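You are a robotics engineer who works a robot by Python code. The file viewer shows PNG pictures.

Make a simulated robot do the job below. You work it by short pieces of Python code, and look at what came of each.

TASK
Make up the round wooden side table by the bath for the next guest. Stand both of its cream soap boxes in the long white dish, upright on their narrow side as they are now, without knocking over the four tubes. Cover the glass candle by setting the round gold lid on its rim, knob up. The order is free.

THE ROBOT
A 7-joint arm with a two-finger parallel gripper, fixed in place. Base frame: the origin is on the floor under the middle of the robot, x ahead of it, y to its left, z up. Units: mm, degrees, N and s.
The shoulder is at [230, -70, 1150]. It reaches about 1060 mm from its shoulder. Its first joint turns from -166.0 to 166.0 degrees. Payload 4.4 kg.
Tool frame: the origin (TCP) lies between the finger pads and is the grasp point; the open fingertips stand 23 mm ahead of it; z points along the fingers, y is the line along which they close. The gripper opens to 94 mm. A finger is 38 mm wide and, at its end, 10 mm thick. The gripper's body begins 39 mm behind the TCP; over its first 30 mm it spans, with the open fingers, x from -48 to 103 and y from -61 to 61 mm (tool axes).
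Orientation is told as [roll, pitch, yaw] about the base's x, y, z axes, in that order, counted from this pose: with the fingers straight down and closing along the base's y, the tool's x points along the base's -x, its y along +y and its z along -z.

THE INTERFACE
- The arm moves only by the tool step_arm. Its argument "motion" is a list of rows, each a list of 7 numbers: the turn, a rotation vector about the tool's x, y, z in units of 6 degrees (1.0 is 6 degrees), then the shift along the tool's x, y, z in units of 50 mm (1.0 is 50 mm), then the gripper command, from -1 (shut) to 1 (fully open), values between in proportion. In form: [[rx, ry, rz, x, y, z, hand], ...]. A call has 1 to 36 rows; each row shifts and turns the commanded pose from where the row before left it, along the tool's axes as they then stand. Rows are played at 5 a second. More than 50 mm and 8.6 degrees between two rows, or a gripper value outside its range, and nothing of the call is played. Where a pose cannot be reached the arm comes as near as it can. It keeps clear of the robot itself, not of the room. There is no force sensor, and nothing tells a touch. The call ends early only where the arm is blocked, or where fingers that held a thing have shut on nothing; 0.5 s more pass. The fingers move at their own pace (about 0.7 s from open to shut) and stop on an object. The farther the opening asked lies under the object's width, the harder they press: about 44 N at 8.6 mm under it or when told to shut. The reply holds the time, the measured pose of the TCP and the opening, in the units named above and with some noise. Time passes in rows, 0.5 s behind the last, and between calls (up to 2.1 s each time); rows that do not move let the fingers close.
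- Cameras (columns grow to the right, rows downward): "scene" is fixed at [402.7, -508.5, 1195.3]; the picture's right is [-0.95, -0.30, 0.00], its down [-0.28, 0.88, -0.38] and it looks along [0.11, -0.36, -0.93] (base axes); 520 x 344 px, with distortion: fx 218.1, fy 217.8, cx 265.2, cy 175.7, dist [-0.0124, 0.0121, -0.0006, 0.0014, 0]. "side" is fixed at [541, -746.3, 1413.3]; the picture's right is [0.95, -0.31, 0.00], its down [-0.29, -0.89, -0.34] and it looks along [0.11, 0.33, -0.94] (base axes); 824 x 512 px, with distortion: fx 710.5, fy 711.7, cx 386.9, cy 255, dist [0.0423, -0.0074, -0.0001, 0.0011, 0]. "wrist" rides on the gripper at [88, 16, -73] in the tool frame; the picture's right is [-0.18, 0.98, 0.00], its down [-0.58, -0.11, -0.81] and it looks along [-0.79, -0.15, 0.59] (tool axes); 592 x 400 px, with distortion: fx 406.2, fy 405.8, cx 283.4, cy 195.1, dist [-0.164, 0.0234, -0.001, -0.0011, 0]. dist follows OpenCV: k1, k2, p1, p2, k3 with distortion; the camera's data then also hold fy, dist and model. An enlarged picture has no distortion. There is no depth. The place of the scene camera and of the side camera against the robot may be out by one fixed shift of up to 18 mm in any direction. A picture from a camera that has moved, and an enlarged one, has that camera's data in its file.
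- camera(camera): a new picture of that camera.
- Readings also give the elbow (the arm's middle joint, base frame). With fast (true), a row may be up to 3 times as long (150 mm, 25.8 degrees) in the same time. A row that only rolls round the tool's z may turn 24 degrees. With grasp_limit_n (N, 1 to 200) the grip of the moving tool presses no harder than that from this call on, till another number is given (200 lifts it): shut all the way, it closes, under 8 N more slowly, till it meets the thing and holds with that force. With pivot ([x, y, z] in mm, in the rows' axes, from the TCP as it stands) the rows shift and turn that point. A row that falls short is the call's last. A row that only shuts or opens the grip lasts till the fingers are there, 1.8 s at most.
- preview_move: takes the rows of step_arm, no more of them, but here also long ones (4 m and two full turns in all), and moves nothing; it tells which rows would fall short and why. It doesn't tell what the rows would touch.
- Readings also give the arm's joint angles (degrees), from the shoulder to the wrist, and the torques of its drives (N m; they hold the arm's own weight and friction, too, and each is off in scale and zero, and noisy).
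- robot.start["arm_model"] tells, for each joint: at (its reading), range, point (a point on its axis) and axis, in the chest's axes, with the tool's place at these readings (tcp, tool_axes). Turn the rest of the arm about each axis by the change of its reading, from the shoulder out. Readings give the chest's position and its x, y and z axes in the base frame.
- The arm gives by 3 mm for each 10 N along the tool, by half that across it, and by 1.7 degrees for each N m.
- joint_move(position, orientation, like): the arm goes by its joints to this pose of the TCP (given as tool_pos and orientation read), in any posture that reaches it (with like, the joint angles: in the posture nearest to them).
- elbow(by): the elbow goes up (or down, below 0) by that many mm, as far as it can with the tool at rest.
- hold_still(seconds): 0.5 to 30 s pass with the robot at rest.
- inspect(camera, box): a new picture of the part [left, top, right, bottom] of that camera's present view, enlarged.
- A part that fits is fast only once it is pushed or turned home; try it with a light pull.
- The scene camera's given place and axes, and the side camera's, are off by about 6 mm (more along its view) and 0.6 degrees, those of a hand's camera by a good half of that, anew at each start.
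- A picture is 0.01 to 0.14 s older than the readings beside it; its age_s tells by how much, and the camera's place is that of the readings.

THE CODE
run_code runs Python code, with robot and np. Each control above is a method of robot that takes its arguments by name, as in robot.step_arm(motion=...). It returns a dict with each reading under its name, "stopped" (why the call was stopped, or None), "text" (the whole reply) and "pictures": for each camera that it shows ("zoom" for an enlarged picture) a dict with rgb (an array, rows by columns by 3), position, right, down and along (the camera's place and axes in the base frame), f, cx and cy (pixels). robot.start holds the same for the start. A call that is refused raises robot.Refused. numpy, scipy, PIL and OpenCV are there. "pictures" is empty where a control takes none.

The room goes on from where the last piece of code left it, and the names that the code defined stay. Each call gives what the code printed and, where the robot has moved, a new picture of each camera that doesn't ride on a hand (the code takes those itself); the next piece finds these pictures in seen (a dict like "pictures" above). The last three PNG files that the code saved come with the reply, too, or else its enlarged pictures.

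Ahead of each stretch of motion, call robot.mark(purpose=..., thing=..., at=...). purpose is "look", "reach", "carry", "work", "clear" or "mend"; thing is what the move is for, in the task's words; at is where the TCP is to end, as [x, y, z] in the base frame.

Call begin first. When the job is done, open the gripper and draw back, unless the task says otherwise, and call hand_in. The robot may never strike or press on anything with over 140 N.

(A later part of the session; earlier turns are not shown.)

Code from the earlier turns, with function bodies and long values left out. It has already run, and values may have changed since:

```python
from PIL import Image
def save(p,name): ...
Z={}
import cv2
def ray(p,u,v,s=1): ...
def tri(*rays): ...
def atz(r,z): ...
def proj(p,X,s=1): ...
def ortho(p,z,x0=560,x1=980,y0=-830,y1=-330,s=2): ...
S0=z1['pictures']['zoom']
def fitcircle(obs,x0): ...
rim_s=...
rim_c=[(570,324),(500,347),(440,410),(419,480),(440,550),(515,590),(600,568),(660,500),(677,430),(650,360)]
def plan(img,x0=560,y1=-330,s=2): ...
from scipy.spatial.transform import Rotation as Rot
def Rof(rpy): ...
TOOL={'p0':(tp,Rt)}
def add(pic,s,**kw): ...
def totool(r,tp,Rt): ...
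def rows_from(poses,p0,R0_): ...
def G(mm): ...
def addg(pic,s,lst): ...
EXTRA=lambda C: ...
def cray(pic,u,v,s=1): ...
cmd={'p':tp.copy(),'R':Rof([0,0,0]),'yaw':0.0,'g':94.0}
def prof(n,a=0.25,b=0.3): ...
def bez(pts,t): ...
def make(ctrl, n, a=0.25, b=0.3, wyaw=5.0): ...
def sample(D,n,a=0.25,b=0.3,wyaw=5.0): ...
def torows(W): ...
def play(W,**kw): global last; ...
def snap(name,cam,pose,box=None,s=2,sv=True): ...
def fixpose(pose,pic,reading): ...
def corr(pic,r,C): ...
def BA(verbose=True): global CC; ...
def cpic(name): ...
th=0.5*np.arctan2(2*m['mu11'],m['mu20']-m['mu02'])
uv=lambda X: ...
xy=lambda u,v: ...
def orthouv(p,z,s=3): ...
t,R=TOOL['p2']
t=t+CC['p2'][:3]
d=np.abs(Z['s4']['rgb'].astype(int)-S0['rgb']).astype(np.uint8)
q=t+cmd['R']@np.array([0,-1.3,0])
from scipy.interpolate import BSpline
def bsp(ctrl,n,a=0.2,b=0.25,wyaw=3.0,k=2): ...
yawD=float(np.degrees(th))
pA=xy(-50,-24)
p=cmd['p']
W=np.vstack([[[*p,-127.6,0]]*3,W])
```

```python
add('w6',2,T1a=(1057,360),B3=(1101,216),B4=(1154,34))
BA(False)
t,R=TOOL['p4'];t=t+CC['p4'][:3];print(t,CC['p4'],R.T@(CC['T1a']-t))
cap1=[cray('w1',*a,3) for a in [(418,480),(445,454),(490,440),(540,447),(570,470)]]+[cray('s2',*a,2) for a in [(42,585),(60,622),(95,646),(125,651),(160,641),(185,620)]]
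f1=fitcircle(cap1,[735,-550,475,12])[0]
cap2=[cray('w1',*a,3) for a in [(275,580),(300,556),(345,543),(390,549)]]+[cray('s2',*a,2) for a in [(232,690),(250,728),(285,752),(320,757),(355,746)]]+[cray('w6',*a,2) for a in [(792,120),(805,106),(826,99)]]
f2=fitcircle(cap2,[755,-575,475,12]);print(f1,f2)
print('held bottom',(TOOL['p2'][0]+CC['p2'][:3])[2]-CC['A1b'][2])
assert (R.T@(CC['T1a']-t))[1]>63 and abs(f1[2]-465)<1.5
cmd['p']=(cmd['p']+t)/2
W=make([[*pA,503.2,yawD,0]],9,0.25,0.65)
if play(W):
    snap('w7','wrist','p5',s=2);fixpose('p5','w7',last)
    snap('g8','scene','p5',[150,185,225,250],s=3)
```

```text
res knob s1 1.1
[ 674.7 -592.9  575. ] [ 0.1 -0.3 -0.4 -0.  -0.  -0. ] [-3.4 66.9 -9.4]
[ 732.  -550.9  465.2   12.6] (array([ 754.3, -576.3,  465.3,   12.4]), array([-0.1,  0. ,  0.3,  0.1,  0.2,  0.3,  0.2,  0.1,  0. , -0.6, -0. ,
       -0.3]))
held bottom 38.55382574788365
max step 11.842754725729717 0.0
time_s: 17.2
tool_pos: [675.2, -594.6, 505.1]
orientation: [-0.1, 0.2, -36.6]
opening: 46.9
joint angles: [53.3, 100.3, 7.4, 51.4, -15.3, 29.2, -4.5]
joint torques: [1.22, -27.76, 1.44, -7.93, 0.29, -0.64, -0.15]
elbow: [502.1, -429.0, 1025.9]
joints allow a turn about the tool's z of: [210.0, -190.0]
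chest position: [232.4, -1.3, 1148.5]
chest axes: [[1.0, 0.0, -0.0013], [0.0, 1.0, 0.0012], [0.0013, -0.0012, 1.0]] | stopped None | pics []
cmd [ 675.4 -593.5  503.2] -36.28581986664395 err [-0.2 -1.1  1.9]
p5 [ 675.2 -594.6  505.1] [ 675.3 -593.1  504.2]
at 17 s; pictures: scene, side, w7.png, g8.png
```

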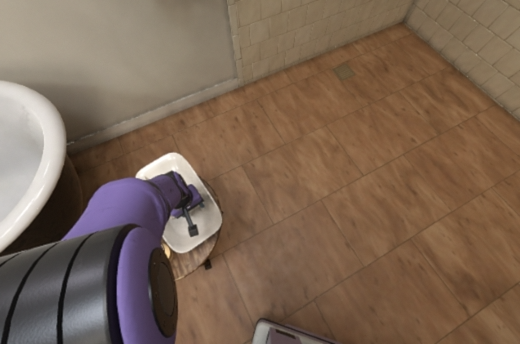

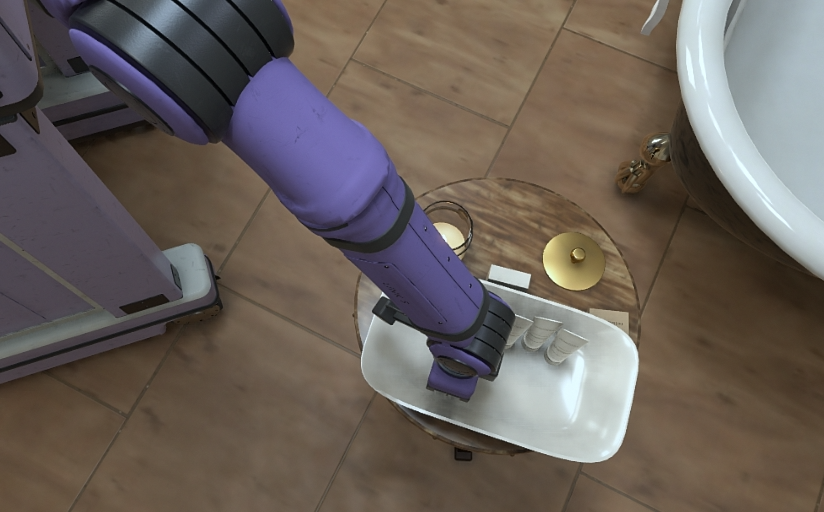

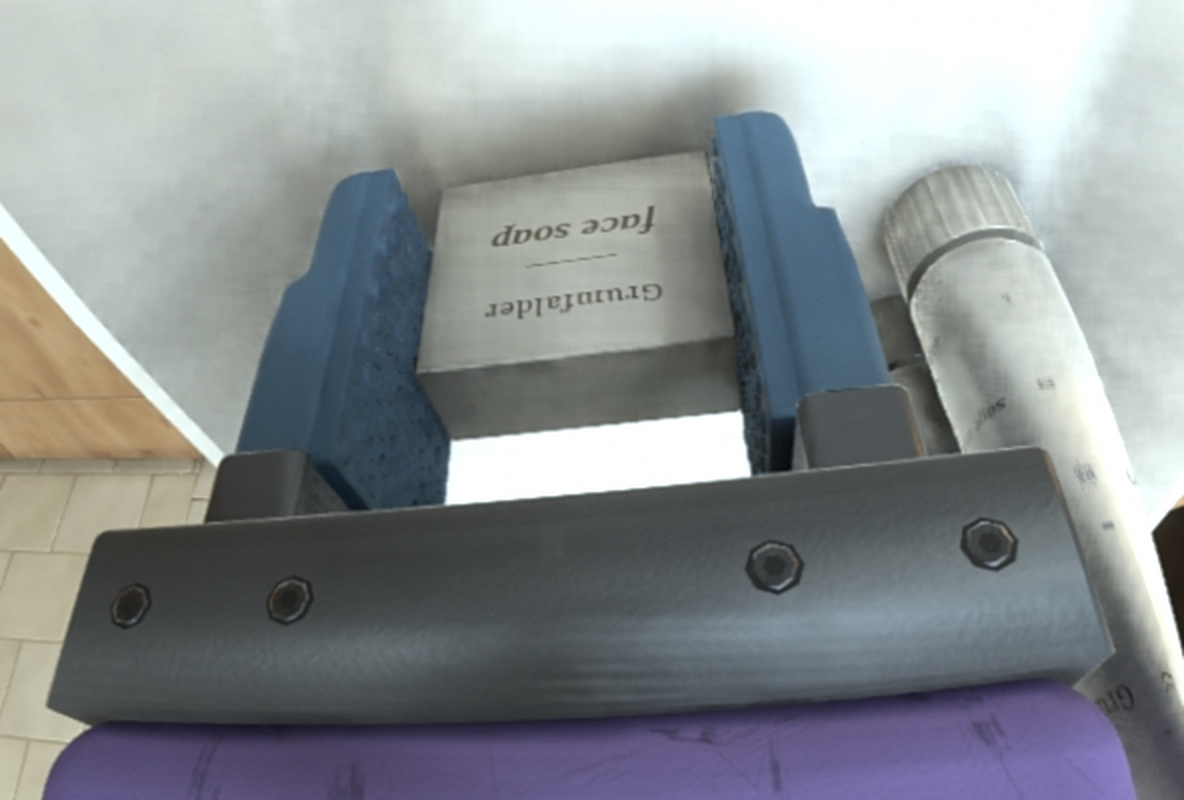

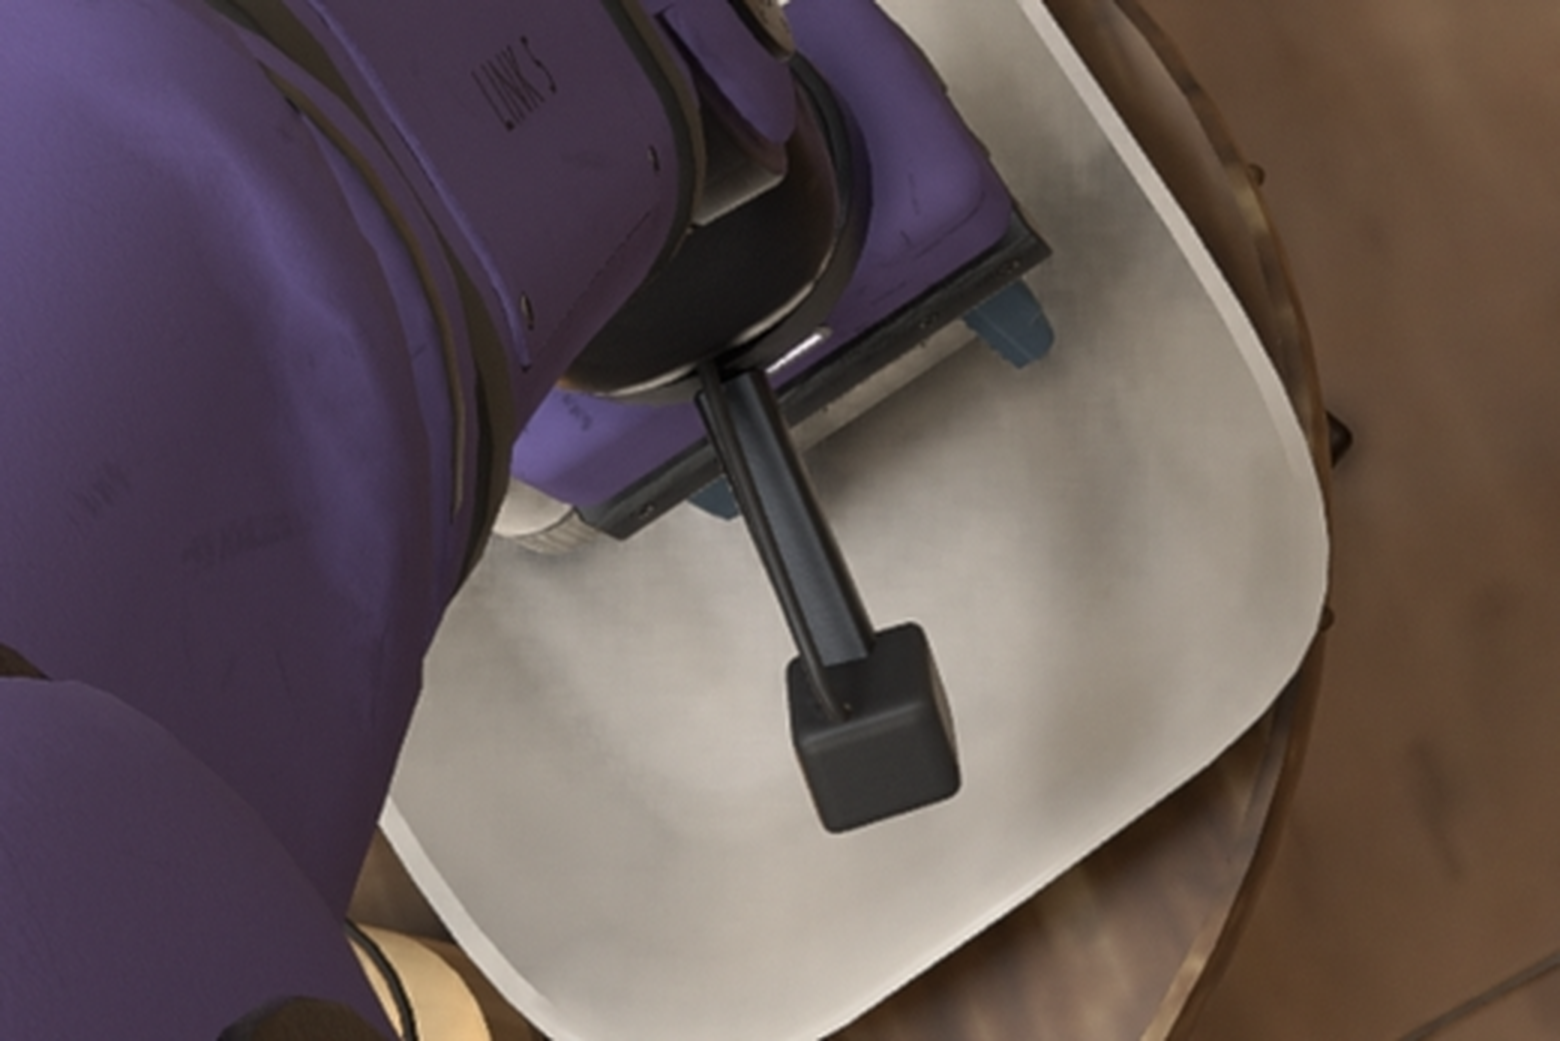

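```python
capw=[cray('w7',*a,2) for a in [(883,225),(890,205),(910,183),(940,168),(970,165),(998,172),(1012,186)]]
f=fitcircle(cap1+capw,[735,-550,475,12]);print(f)
f=fitcircle(cap1[5:]+capw,[735,-550,475,12]);print(f, TOOL['p5'][0][2]-f[0][2])
def shift(a,b,box):
    l,t_,r,bt=box
    A=cv2.cvtColor(Z[a]['rgb'],cv2.COLOR_RGB2GRAY).astype(np.float32)[t_:bt,l:r];B=cv2.cvtColor(Z[b]['rgb'],cv2.COLOR_RGB2GRAY).astype(np.float32)[t_:bt,l:r]
    A=A/cv2.GaussianBlur(A,(0,0),4);B=B/cv2.GaussianBlur(B,(0,0),4)
    M=np.eye(2,3,dtype=np.float32);cc,M=cv2.findTransformECC(A,B,M,cv2.MOTION_TRANSLATION,(3,100,1e-6),None,1);return round(cc,2),[round(float(x),2) for x in M[:,2]]
print(shift('w5','w6',(235,98,340,165)),shift('w6','w7',(235,98,340,165)))
```

```text
(array([ 732. , -551.2,  465.6,   12.4]), array([-0.1,  0.4,  1. ,  0.8,  0.8,  0.3,  0.3,  0.2,  0.1, -0.1, -0.1,
       -0. , -0.5, -0.7, -1. , -1.2, -0.5,  0.3]))
(array([ 731.5, -551.4,  467.3,   12.5]), array([-0.1,  0. ,  0.1,  0.1, -0.1, -0. , -0.1, -0. ,  0.2,  0.1, -0.2,
       -0.1,  0.2])) 37.299521679038946
(0.88, [0.34, -0.03]) (0.99, [-0.01, -0.01])
at 17 s; pictures: none, as the robot has not moved
```

```python
p=cmd['p'].copy()
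Bc=np.mean([CC['B%d'%i] for i in(1,2,3,4)],0);dB=CC['B2']+CC['B3']-CC['B1']-CC['B4'];yawB=float(np.degrees(np.arctan2(dB[1],dB[0]))-90)
xB=Rof([0,0,yawB])[:,0];gB=Bc+xB*9;gB[2]=495.5;print(Bc,yawB,gB)
robot.mark(purpose='clear',thing='cream soap box (face soap)',at=[float(p[0]),float(p[1]),560.0])
cmd['g']=59
W=np.vstack([[[*p,yawD,59]]*2,make([[p[0],p[1],560,yawD,59]],4,0.6,0.15)])
if play(W):
    snap('w8','wrist','p6',s=2);fixpose('p6','w8',last)
```

```text
[ 785.  -504.1  498.3] -123.50581906947292 [ 790.  -496.6  495.5]
max step 19.43162921573878 0.0
time_s: 19.1
tool_pos: [674.9, -594.5, 561.8]
orientation: [0.3, 0.0, -36.6]
opening: 58.5
joint angles: [53.7, 92.3, 7.0, 61.6, -14.9, 26.9, -4.0]
joint torques: [2.17, -29.51, 2.1, -7.96, 0.32, -0.37, -0.22]
elbow: [508.8, -441.4, 1089.8]
joints allow a turn about the tool's z of: [220.0, -190.0]
chest position: [232.5, -1.4, 1148.5]
chest axes: [[1.0, 0.0, -0.0014], [0.0, 1.0, 0.0013], [0.0014, -0.0013, 1.0]] | stopped None | pics []
cmd [ 675.4 -593.5  560. ] -36.28581986664395 err [-0.5 -1.   1.8]
p6 [ 674.9 -594.5  561.8] [ 674.6 -593.8  559.3]
at 19 s; pictures: scene, side, w8.png
```

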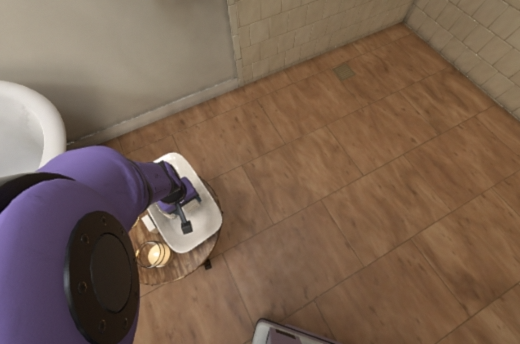

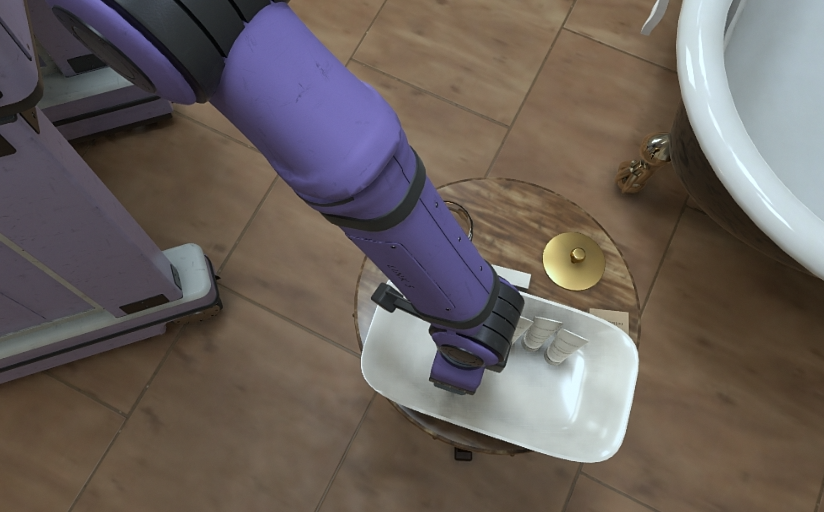

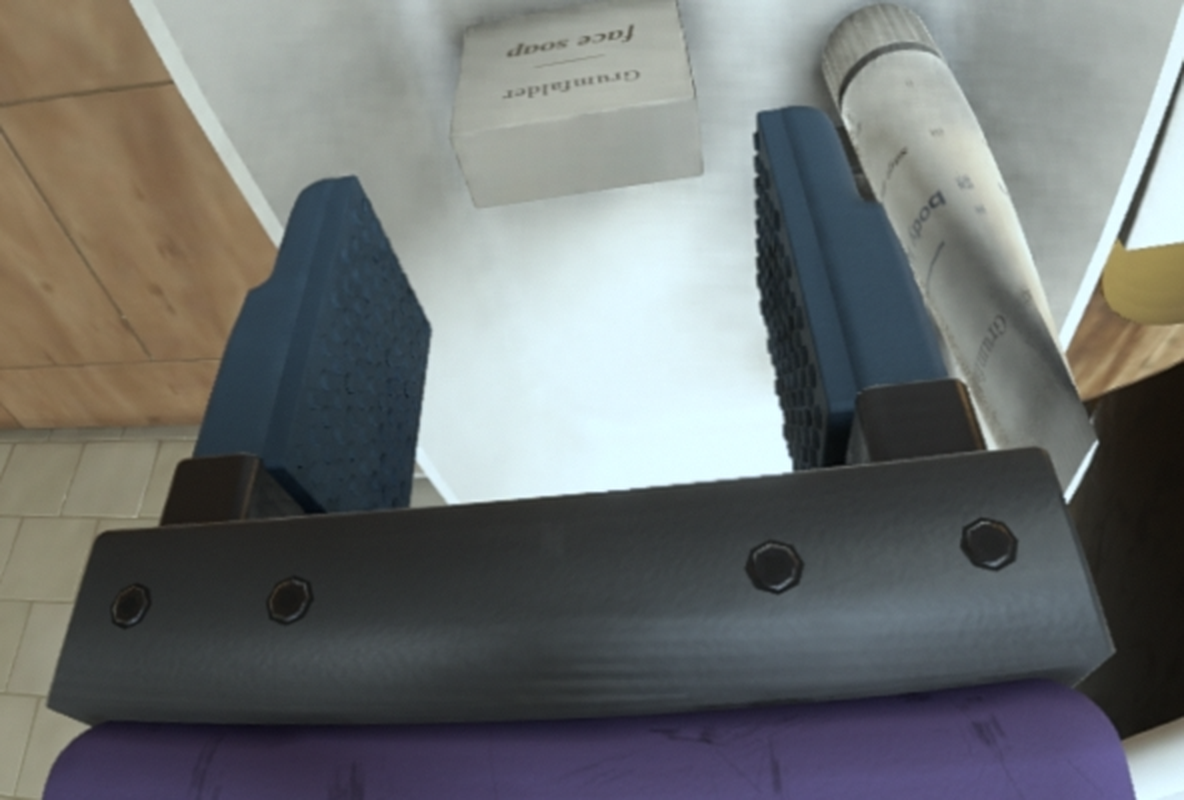

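```python
p=cmd['p'].copy();h=gB+xB*3
W=bsp([[p[0],p[1],600,yawD,60],[p[0],p[1],645,yawD-8,62],[h[0],h[1],645,yawB+6,70],[h[0],h[1],600,yawB,70],[h[0],h[1],560,yawB,70]],18,0.15,0.25,wyaw=3.0)
print(np.c_[uv(W[:,:2]),W[:,2:]])
robot.mark(purpose='reach',thing='second cream soap box',at=[float(x) for x in gB])
if play(W):
    snap('w9','wrist','p7',s=2);fixpose('p7','w9',last)
    snap('g9','side','p7',[430,180,610,320])
```

```text
[[ -50.   -24.   567.9  -36.3   59.2]
 [ -50.   -24.   588.6  -36.9   59.8]
 [ -50.   -24.   614.7  -39.1   60.7]
 [ -48.7  -18.4  633.2  -44.9   61.8]
 [ -45.6   -5.1  639.5  -52.6   62.8]
 [ -42.2    9.4  642.5  -60.3   63.7]
 [ -38.7   24.3  644.1  -67.9   64.6]
 [ -35.2   39.4  644.9  -75.4   65.4]
 [ -31.6   54.7  645.   -83.    66.2]
 [ -28.    69.9  644.6  -90.5   67. ]
 [ -24.5   85.   643.4  -98.1   67.9]
 [ -21.    99.8  641.  -105.7   68.7]
 [ -17.7  114.   636.4 -113.3   69.4]
 [ -15.2  124.8  623.9 -120.3   70. ]
 [ -15.2  124.9  599.2 -122.6   70. ]
 [ -15.2  124.9  578.4 -123.3   70. ]
 [ -15.2  124.9  564.7 -123.5   70. ]
 [ -15.2  124.9  560.  -123.5   70. ]]
max step 26.12683453219187 7.663338009648474
time_s: 23.2
tool_pos: [790.6, -495.2, 561.4]
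orientation: [-0.1, 0.1, -123.7]
opening: 70.7
joint angles: [31.8, 94.0, -10.5, 57.0, 21.1, 30.6, 74.3]
joint torques: [2.41, -29.32, -1.1, -8.07, 0.24, -0.41, -0.21]
elbow: [620.9, -317.3, 1073.0]
joints allow a turn about the tool's z of: [120.0, -290.0]
chest position: [232.7, -1.0, 1148.5]
chest axes: [[1.0, 0.0, -0.0015], [0.0, 1.0, 0.001], [0.0015, -0.001, 1.0]] | stopped None | pics []
cmd [ 791.6 -494.1  560. ] -123.50581906947292 err [-1.  -1.1  1.4]
p7 [ 790.6 -495.2  561.4] [ 788.9 -495.8  559.3]
at 23 s; pictures: scene, side, w9.png, g9.png
```

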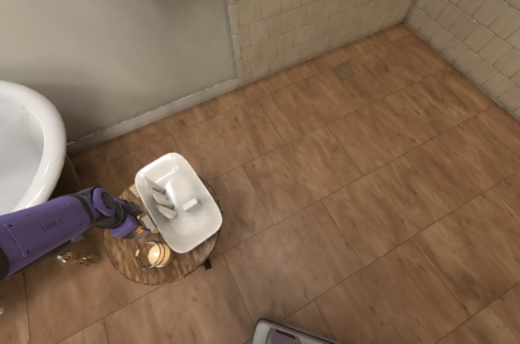

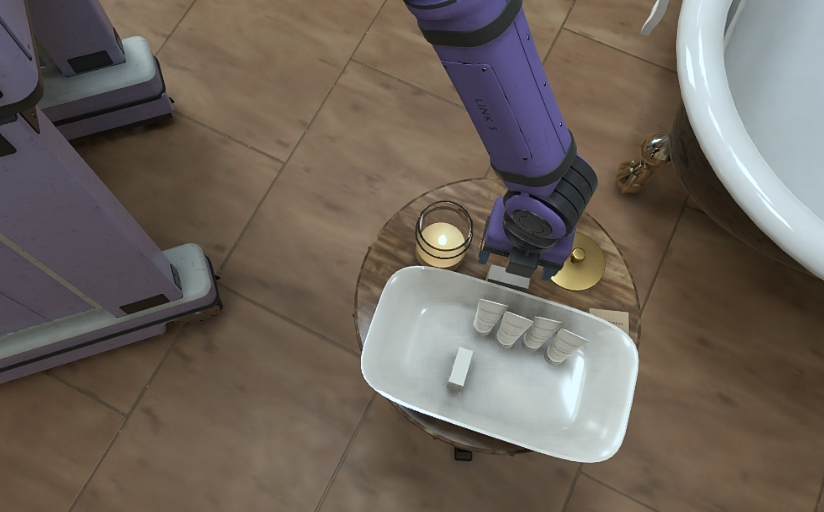

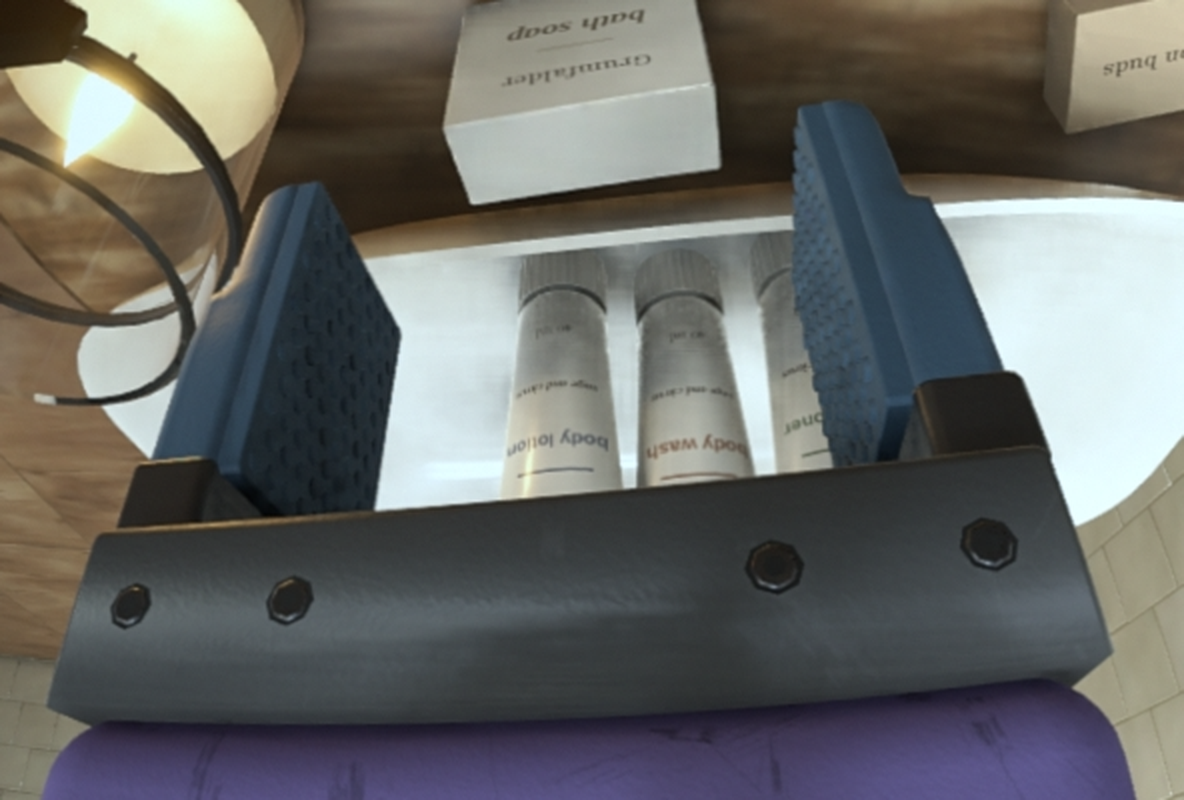

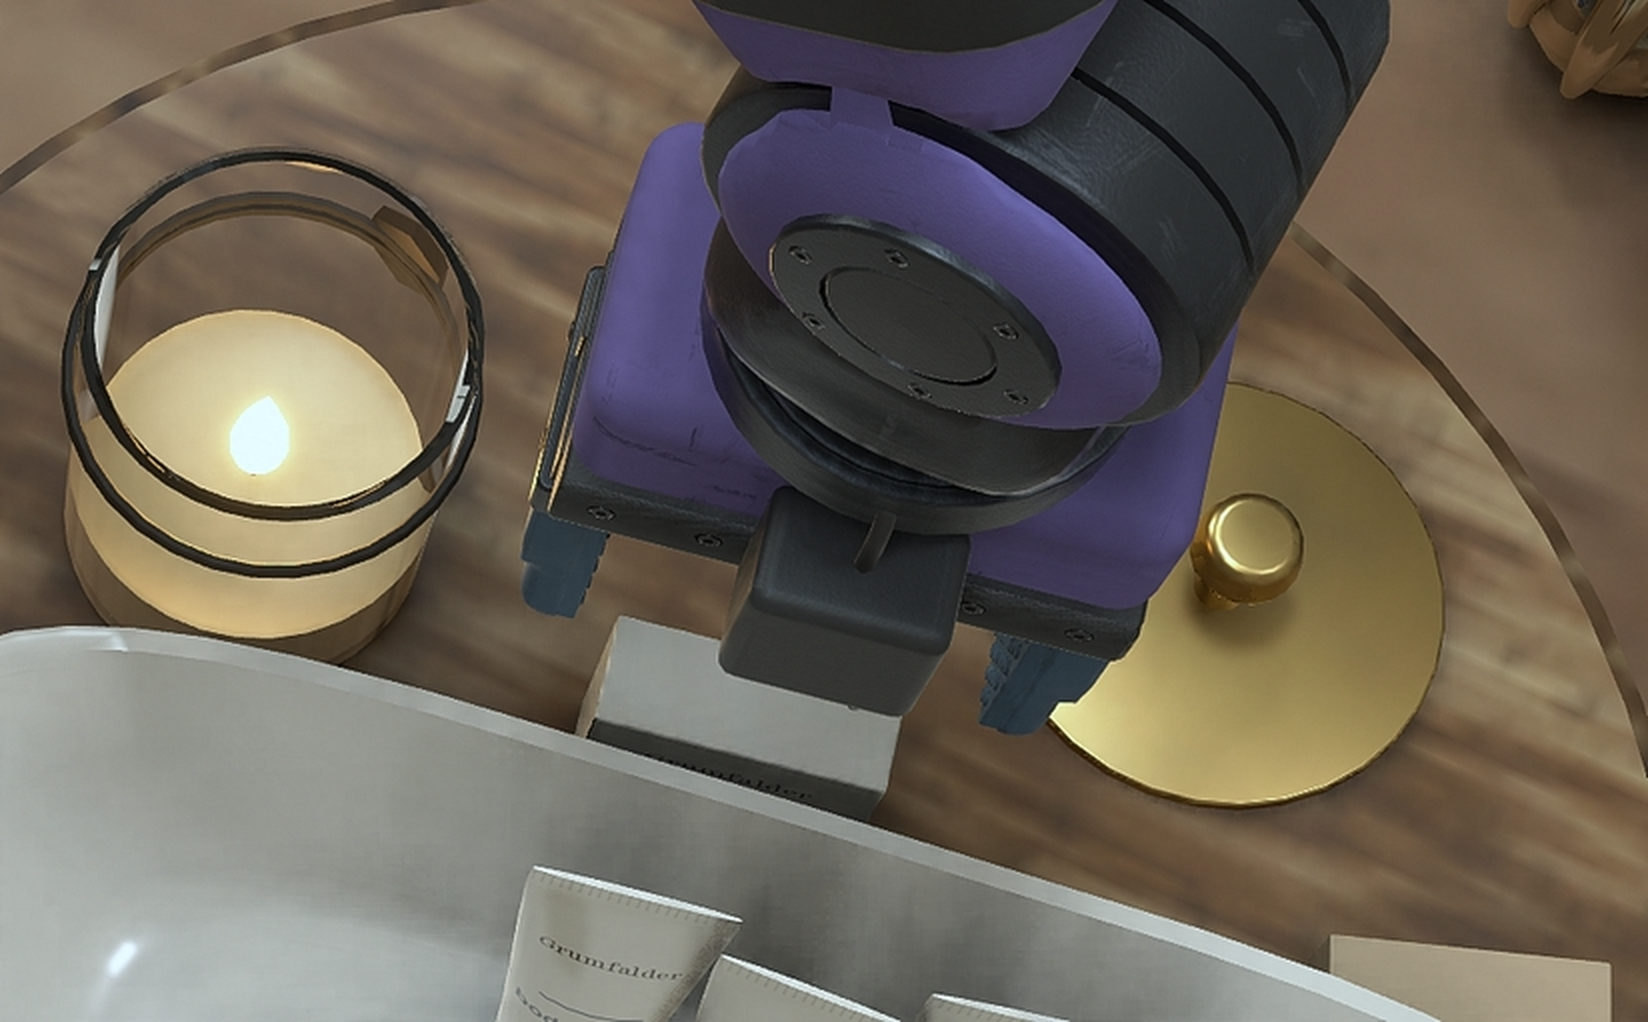

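```python
add('w9',2,B1=(443,126),B2=(715,82),B3=(721,168),B4=(471,205))
add('w8',2,T1a=(1098,442),B3=(1124,250))
addg('g9',2,[(('tip',-1,-1),(573,617)),(('tip',-1,1),(980,724)),(('s1',-1,-1),(600,513)),(('s2',-1,-1),(708,540)),(('s2',-1,1),(972,608)),(('s1',-1,1),(1079,635)),(('cable',1,1),(864,567))])
BA(False)
t,R=TOOL['p7'];t=t+CC['p7'][:3];R=Rot.from_rotvec(np.radians(CC['p7'][3:])).as_matrix()@R;print(t,CC['p7'],CC['wrist'])
for k in['B1','B2','B3','B4','B1b']: print(k,CC[k],R.T@(CC[k]-t))
for a in [(380,257),(450,249),(600,230),(780,215)]: print('rim',R.T@(atz(cray('w9',*a,2),504.5)-t))
rim_w9=[(0,136),(50,160),(110,201),(160,250),(188,295),(196,325)]
rim_w1=[(1167,815),(1185,760),(1250,700),(1340,658),(1450,633),(1550,633),(1200,872),(1270,905),(1350,916),(1450,905),(1570,868),(1650,820)]
rim_w2=[(625,738),(680,703),(790,685),(880,698),(940,725)]
CAN=fitcircle([cray('s1',*a,2) for a in rim_s]+[cray('c1',*a,2) for a in rim_c]+[cray('w9',*a,2) for a in rim_w9]+[cray('w1',*a,3) for a in rim_w1]+[cray('w2',*a,3) for a in rim_w2],[721,-436,550,38]);print(CAN)
print('candle',R.T@(CAN[0][:3]-t))
```

```text
res knob s1 1.1
[ 790.5 -494.8  560.1] [ 0.8  0.7 -0.3  0.  -0.  -0. ] [ 1.5  0.3 -1.4  0.2 -0.2  0.2]
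B1 [ 767.8 -480.9  498.5] [ -1.2 -26.5  61.6]
B2 [ 812.9 -510.6  498.6] [-0.9 27.5 61.4]
B3 [ 801.4 -527.9  498.7] [-21.6  27.5  61.2]
B4 [ 756.4 -498.1  498.9] [-21.8 -26.5  61.2]
B1b [ 768.3 -480.8  450.7] [ -0.9 -26.1 109.4]
rim [-28.  -49.1  55.6]
rim [-28.7 -32.9  55.6]
rim [-29.4   0.5  55.5]
rim [-31.6  38.9  55.4]
(array([ 718.1, -426. ,  545.4,   35.8]), array([-0.2, -0.3, -0.4, -0.5, -0.8,  0.1, -0. , -0.1, -0.3, -0.1,  0.3,
       -0.2,  0.1, -0.2, -0. ,  0.4,  0.2,  0.1,  0.7,  0.5,  0.4, -0.4,
        0.4,  0.2, -0. ,  0.1,  0.2,  0.3, -0.2, -0.1,  0.2,  0.4,  0.5,
        0.2, -0.4, -0. ,  0.5, -0.1,  0.2,  0.6, -0.8, -0.6,  0.2, -0.1,
       -0.5]))
candle [ 17.1 -98.4  14.8]
at 23 s; pictures: none, as the robot has not moved
```

```python
cmd['p']=t.copy()
gB=t+Rof([0,0,yawB])@np.array([-2,0.5,64]);print(gB)
robot.mark(purpose='reach',thing='cream soap box (bath soap)',at=[float(x) for x in gB])
W=make([[gB[0],gB[1],545,yawB,70],[*gB,yawB,70]],7,0.3,0.55)
W=np.vstack([W,[[*gB,yawB,70]],[[*gB,yawB,0]]*3])
if play(W,grasp_limit_n=15):
    snap('w10','wrist','p8',s=2);fixpose('p8','w10',last)
    snap('g10','side','p8',[410,190,610,400])
```

```text
[ 789.8 -496.7  496.1]
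max step 13.2408065658314 0.0
time_s: 27.2
tool_pos: [790.1, -497.2, 496.6]
orientation: [0.0, 0.2, -123.6]
opening: 53.5
joint angles: [32.5, 103.9, -11.6, 43.9, 21.2, 33.7, 76.1]
joint torques: [1.05, -29.41, -0.9, -8.06, 0.31, -0.34, -0.15]
elbow: [602.6, -312.8, 997.5]
joints allow a turn about the tool's z of: [110.0, -280.0]
chest position: [232.6, -1.1, 1148.5]
chest axes: [[1.0, 0.0, -0.0015], [0.0, 1.0, 0.001], [0.0015, -0.001, 1.0]] | stopped None | pics []
cmd [ 789.8 -496.7  496.1] -123.50581906947292 err [ 0.3 -0.5  0.5]
p8 [ 790.1 -497.2  496.6] [ 789.5 -497.3  495.8]
at 27 s; pictures: scene, side, w10.png, g10.png
```

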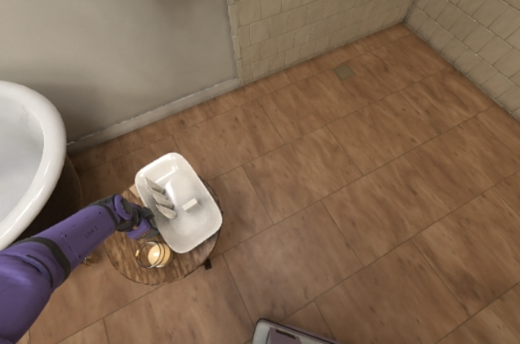

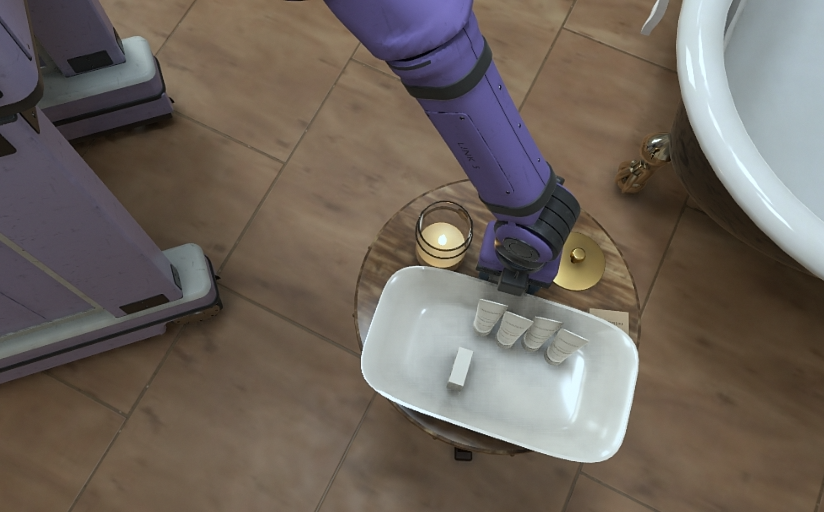

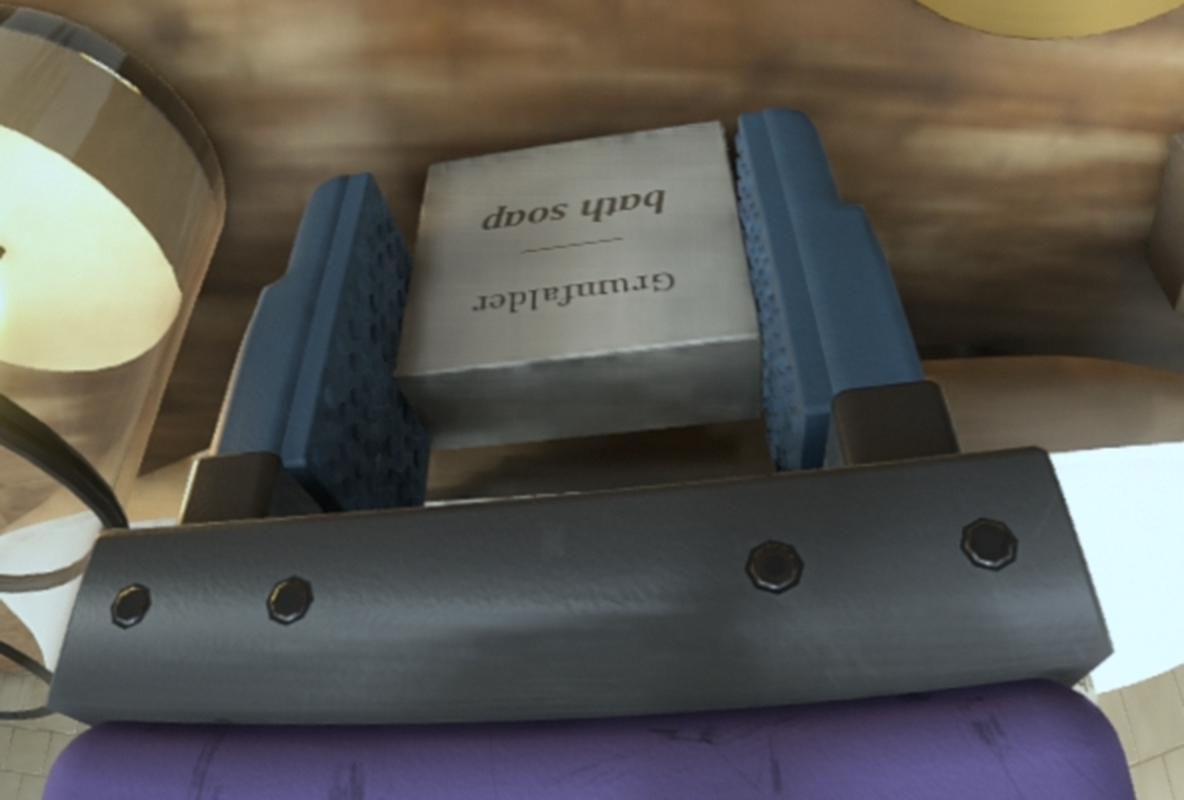

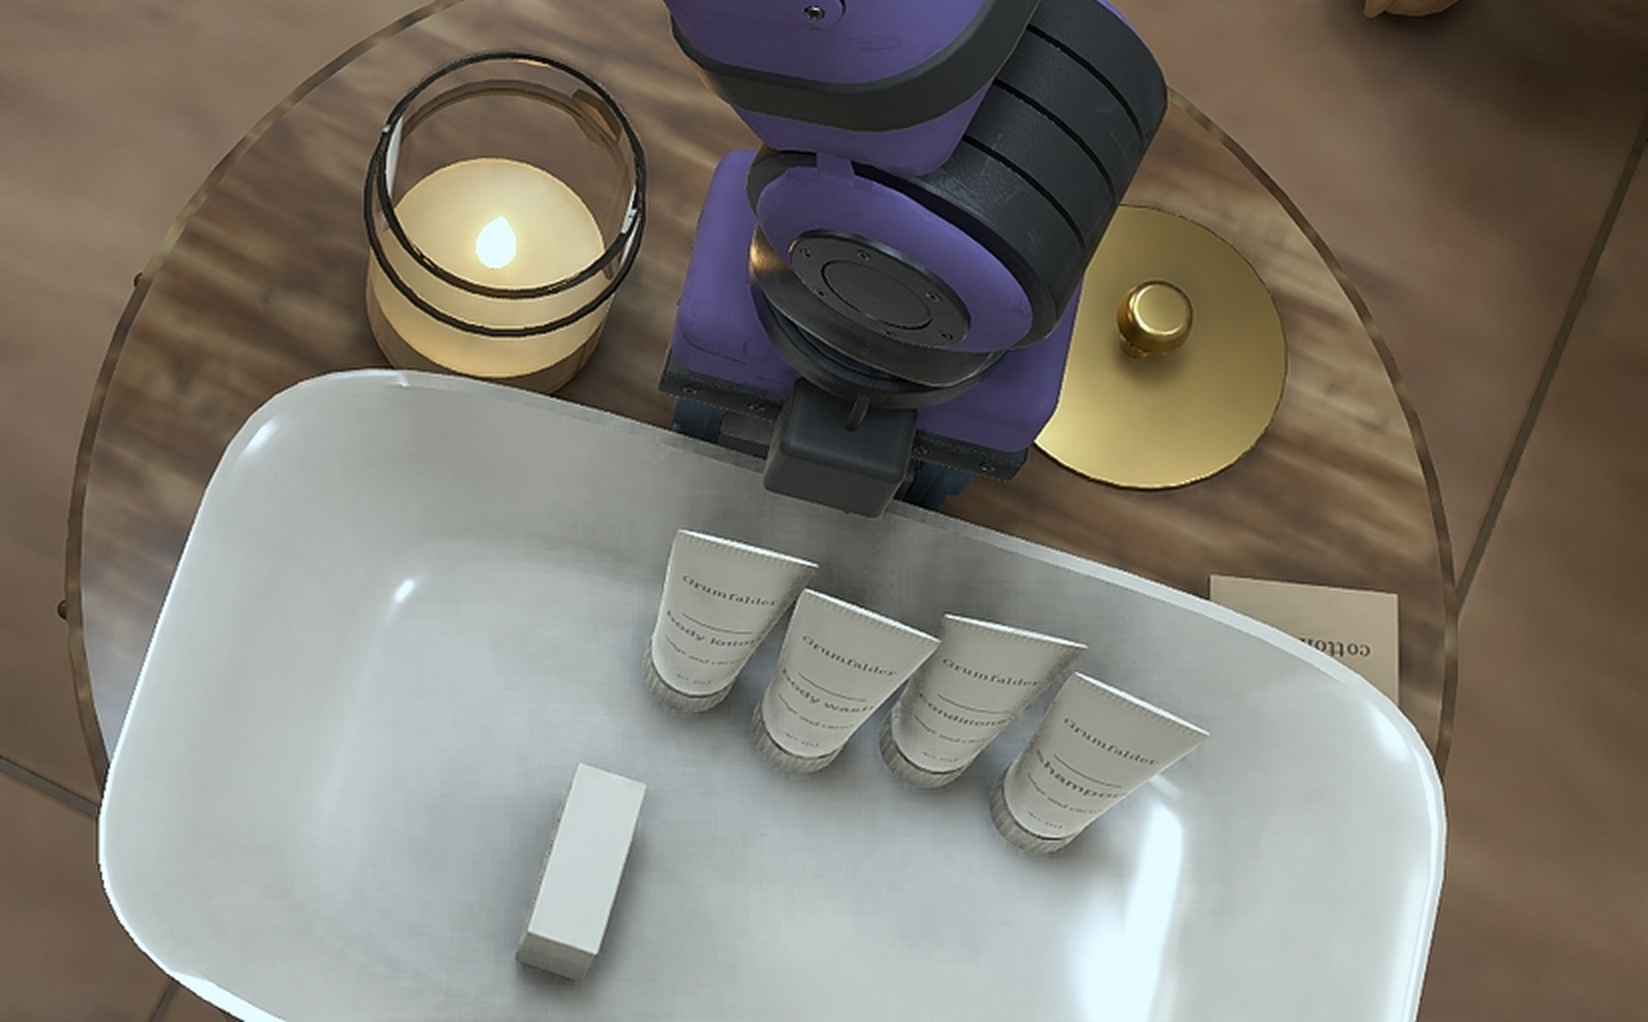

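```python
for a in [(579,764),(646,783),(598,954),(528,932)]: print(uv(atz(cray('g10',*a,2),506.5)))
t,R=TOOL['p8']
print('held',[R.T@(atz(cray('w10',*a,2),z)-t) for a,z in [((397,377),498.6),((760,335),498.6),((429,165),450.6),((720,120),450.6)]])
p=cmd['p'].copy();pB=xy(-86,-20);q=p+xB*3
W=bsp([[q[0],q[1],560,yawB,0],[q[0],q[1],630,yawB,0],[q[0],q[1],668,yawB+8,0],[*pB,668,yawD-6,0],[*pB,620,yawD,0],[*pB,535,yawD,0]],24,0.22,0.25,wyaw=3.0)
print(np.c_[uv(W[:,:2]),W[:,2:4]])
robot.mark(purpose='carry',thing='cream soap box (bath soap) to the long white dish',at=[float(pB[0]),float(pB[1]),510.5])
if play(W):
    snap('w11','wrist','p9',s=2);fixpose('p9','w11',last)
    snap('g11','scene','p9',[150,185,225,250],s=3)
```

```text
[-52.1  -2. ]
[-34.1  -1.4]
[-33.7 -48. ]
[-52.4 -48.2]
held [array([  0.5, -26.6,  -2.4]), array([ 0.3, 26.4, -2.4]), array([  1.7, -26.6,  45.6]), array([ 1.8, 26.6, 45.6])]
[[ -15.1  121.9  500.3 -123.5]
 [ -15.1  122.5  512.5 -123.5]
 [ -15.1  123.3  531.7 -123.5]
 [ -15.2  124.1  556.1 -123.5]
 [ -15.2  124.7  583.6 -123.5]
 [ -15.2  124.7  611.9 -123.2]
 [ -15.2  124.7  639.4 -121.1]
 [ -17.8  119.5  657.8 -115. ]
 [ -24.2  106.3  663.3 -107.1]
 [ -31.2   92.   666.   -99.4]
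 [ -38.4   77.3  667.3  -91.7]
 [ -45.7   62.4  667.9  -84. ]
 [ -53.    47.4  668.   -76.4]
 [ -60.4   32.4  667.5  -68.7]
 [ -67.6   17.6  666.1  -61.1]
 [ -74.7    3.   663.4  -53.4]
 [ -81.5  -10.9  658.   -45.7]
 [ -86.   -20.   642.5  -39.1]
 [ -86.   -20.   615.   -37.4]
 [ -86.   -20.   589.   -36.7]
 [ -86.   -20.   566.6  -36.4]
 [ -86.   -20.   549.4  -36.3]
 [ -86.   -20.   538.6  -36.3]
 [ -86.   -20.   535.   -36.3]]
max step 28.3184736581439 7.849474330546261
time_s: 32.3
tool_pos: [648.7, -567.6, 535.0]
orientation: [0.1, 0.0, -36.5]
opening: 53.5
joint angles: [53.9, 92.9, 6.2, 66.6, -16.9, 21.3, -1.9]
joint torques: [1.83, -29.66, 1.6, -7.21, 0.33, -0.5, -0.22]
elbow: [508.0, -442.6, 1085.6]
joints allow a turn about the tool's z of: [230.0, -200.0]
chest position: [232.4, -1.4, 1148.5]
chest axes: [[1.0, 0.0001, -0.0014], [-0.0001, 1.0, 0.0013], [0.0014, -0.0013, 1.0]] | stopped None | pics []
cmd [ 648.8 -569.   535. ] -36.28581986664395 err [-0.1  1.4  0. ]
p9 [ 648.7 -567.6  535. ] [ 648.6 -567.7  534.3]
at 32 s; pictures: scene, side, w11.png, g11.png
```

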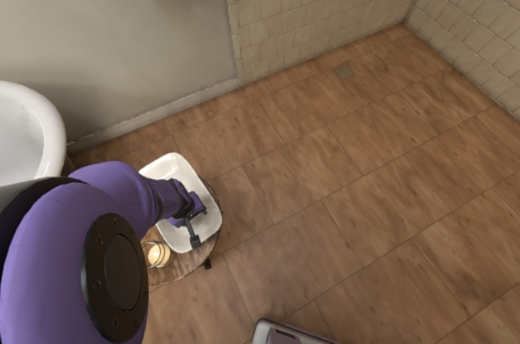

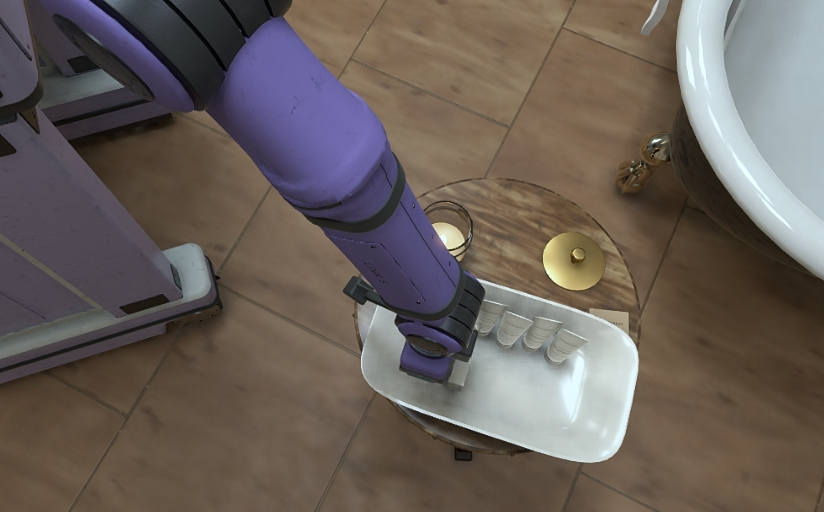

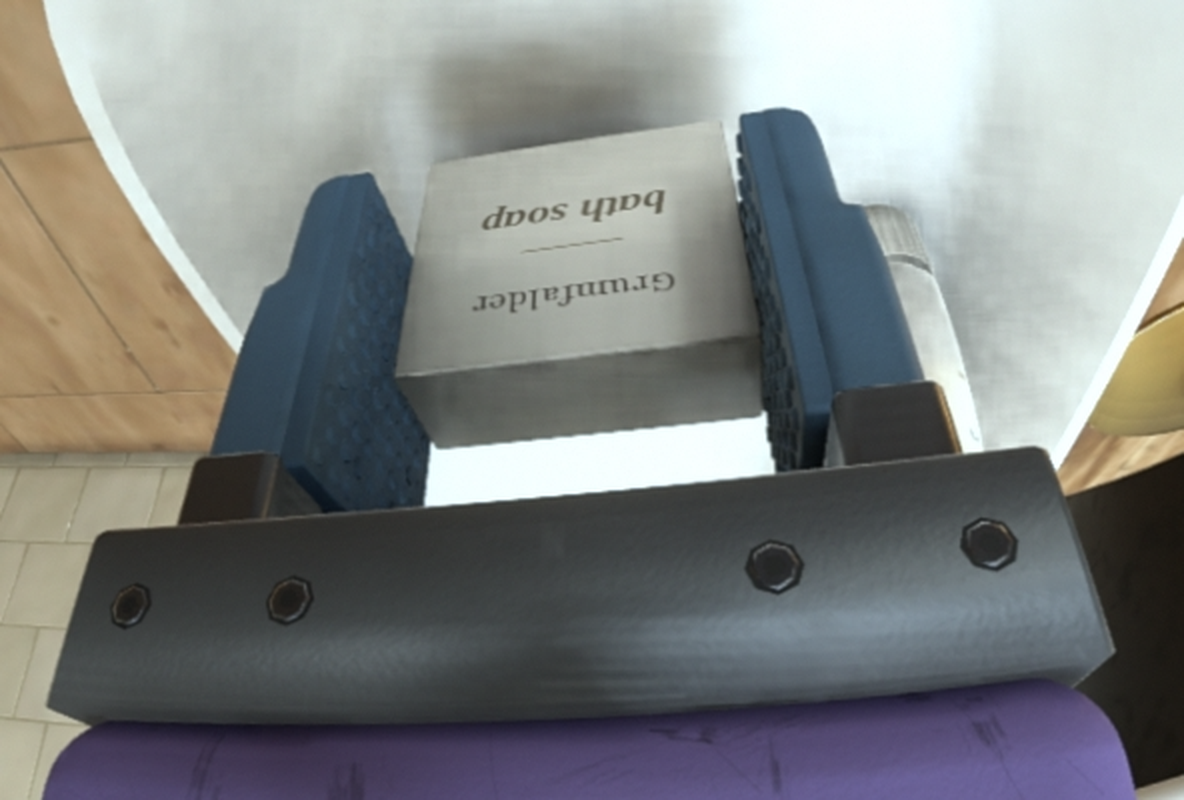

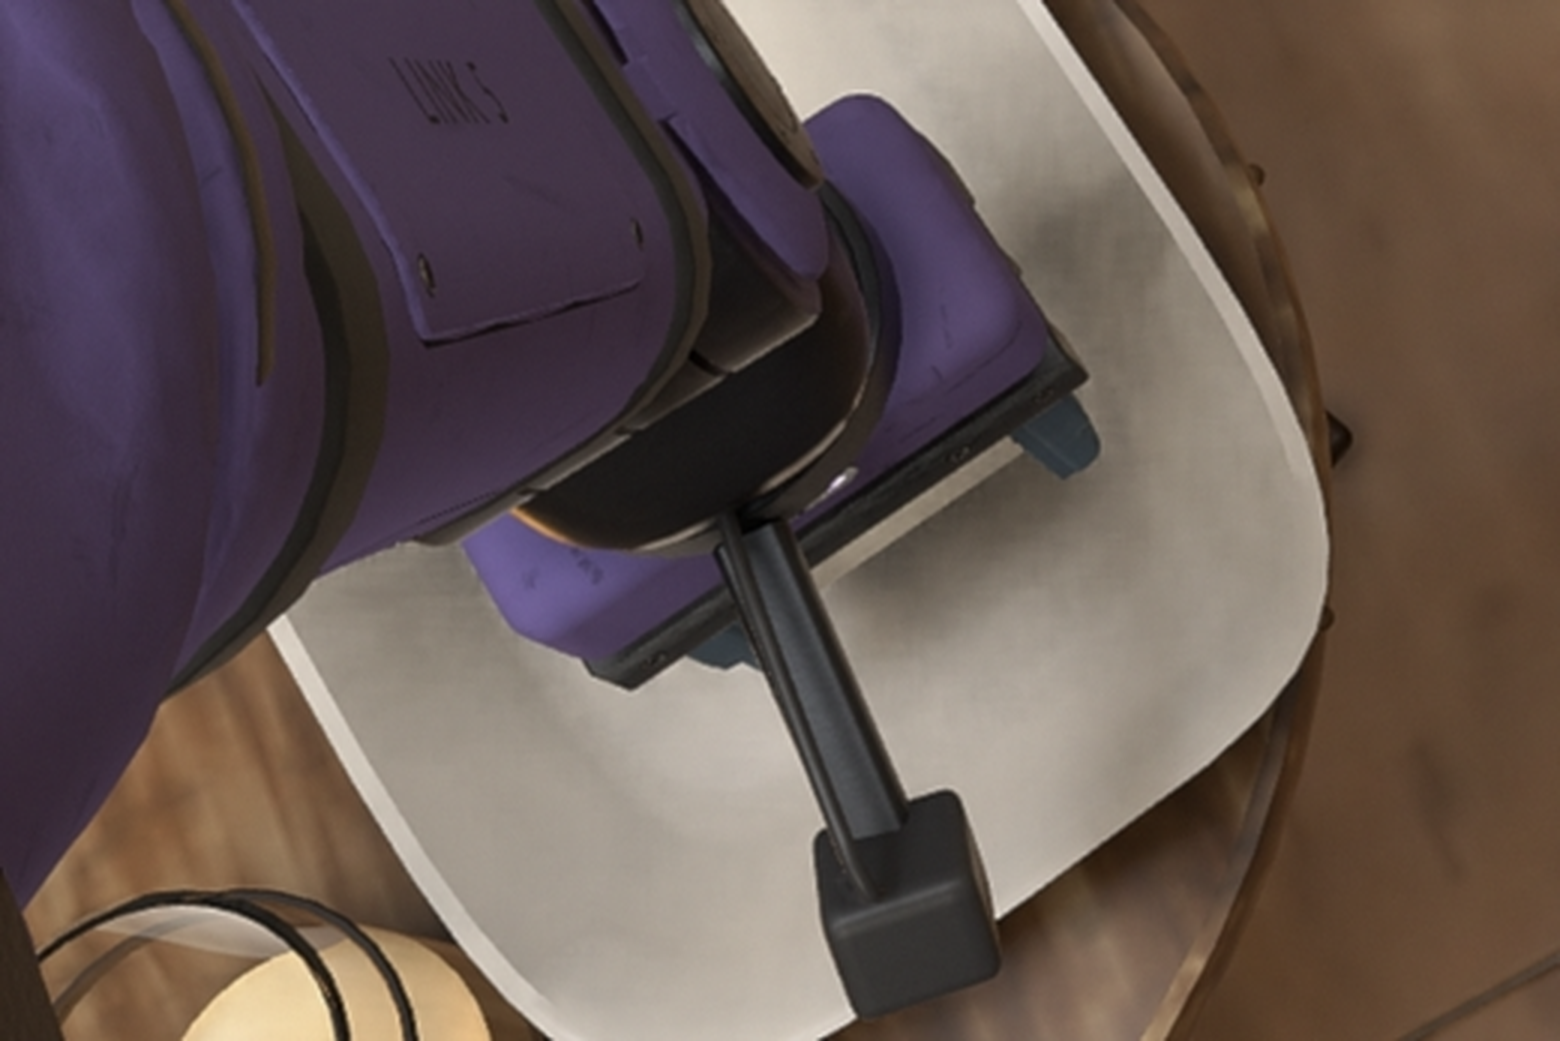

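```python
print(shift('w10','w11',(235,90,345,160)))
W=make([[*pB,510.8,yawD,0]],5,0.25,0.65)
if play(W):
    snap('w12','wrist','p10',s=2);fixpose('p10','w12',last)
    print(shift('w11','w12',(235,90,345,160)))
    snap('s5','side','p10',[530,225,620,297])
K0=CC['knob'];print(K0)
def onlathe(r,rad,c=K0[:2]):
    o,d=r;a=d[:2]@d[:2];b=2*(o[:2]-c)@d[:2];cc=(o[:2]-c)@(o[:2]-c)-rad**2
    s=(-b-np.sqrt(max(0,b*b-4*a*cc)))/2/a;return (o+s*d)
def closest(r,c=K0[:2]):
    o,d=r;s=-(o[:2]-c)@d[:2]/(d[:2]@d[:2]);X=o+s*d;return round(np.linalg.norm(X[:2]-c),1),round(X[2],1)
print('knob sides',[closest(cray('w1',*a,3)) for a in[(1050,855),(1173,850),(1066,760),(1121,755)]],[closest(cray('s1',*a,2)) for a in[(1124,470),(1243,515)]])
print('stem base',onlathe(cray('w1',1092,738,3),5),onlathe(cray('s1',1150,559,2),5),onlathe(cray('w3',1330,529,3),5),onlathe(cray('c1',396,268,2),5))
print('ring',onlathe(cray('w3',1402,604,3),10.7),onlathe(cray('s1',1160,543,2),10.7),onlathe(cray('c1',379,262,2),10.7))
```

```text
(0.99, [0.02, -0.01])
max step 7.1587019356258 0.0
time_s: 33.5
tool_pos: [649.2, -568.0, 512.7]
orientation: [0.0, 0.1, -36.5]
opening: 53.5
joint angles: [53.8, 96.0, 6.4, 62.7, -16.8, 22.2, -2.3]
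joint torques: [1.06, -26.99, 1.68, -6.51, 0.36, -0.6, -0.2]
elbow: [507.4, -436.3, 1060.3]
joints allow a turn about the tool's z of: [220.0, -200.0]
chest position: [232.4, -1.3, 1148.5]
chest axes: [[1.0, 0.0, -0.0013], [0.0, 1.0, 0.0012], [0.0013, -0.0012, 1.0]] | stopped None | pics []
cmd [ 648.8 -569.   510.8] -36.28581986664395 err [0.4 1.  1.9]
p10 [ 649.2 -568.   512.7] [ 648.9 -569.1  510.3]
(0.99, [0.01, 0.0])
[ 847.  -451.9  480.5]
knob sides [(np.float64(10.1), np.float64(471.9)), (np.float64(10.6), np.float64(475.2)), (np.float64(4.2), np.float64(452.9)), (np.float64(5.3), np.float64(453.9))] [(np.float64(11.3), np.float64(469.2)), (np.float64(10.0), np.float64(474.4))]
stem base [ 842.  -451.7  452.4] [ 843.1 -455.   451.1] [ 848.3 -447.1  454.1] [ 842.3 -453.6  451.8]
ring [ 852.4 -442.7  474. ] [ 839. -459.  472.] [ 836.7 -454.9  471.7]
at 34 s; pictures: scene, side, w12.png, s5.png
```

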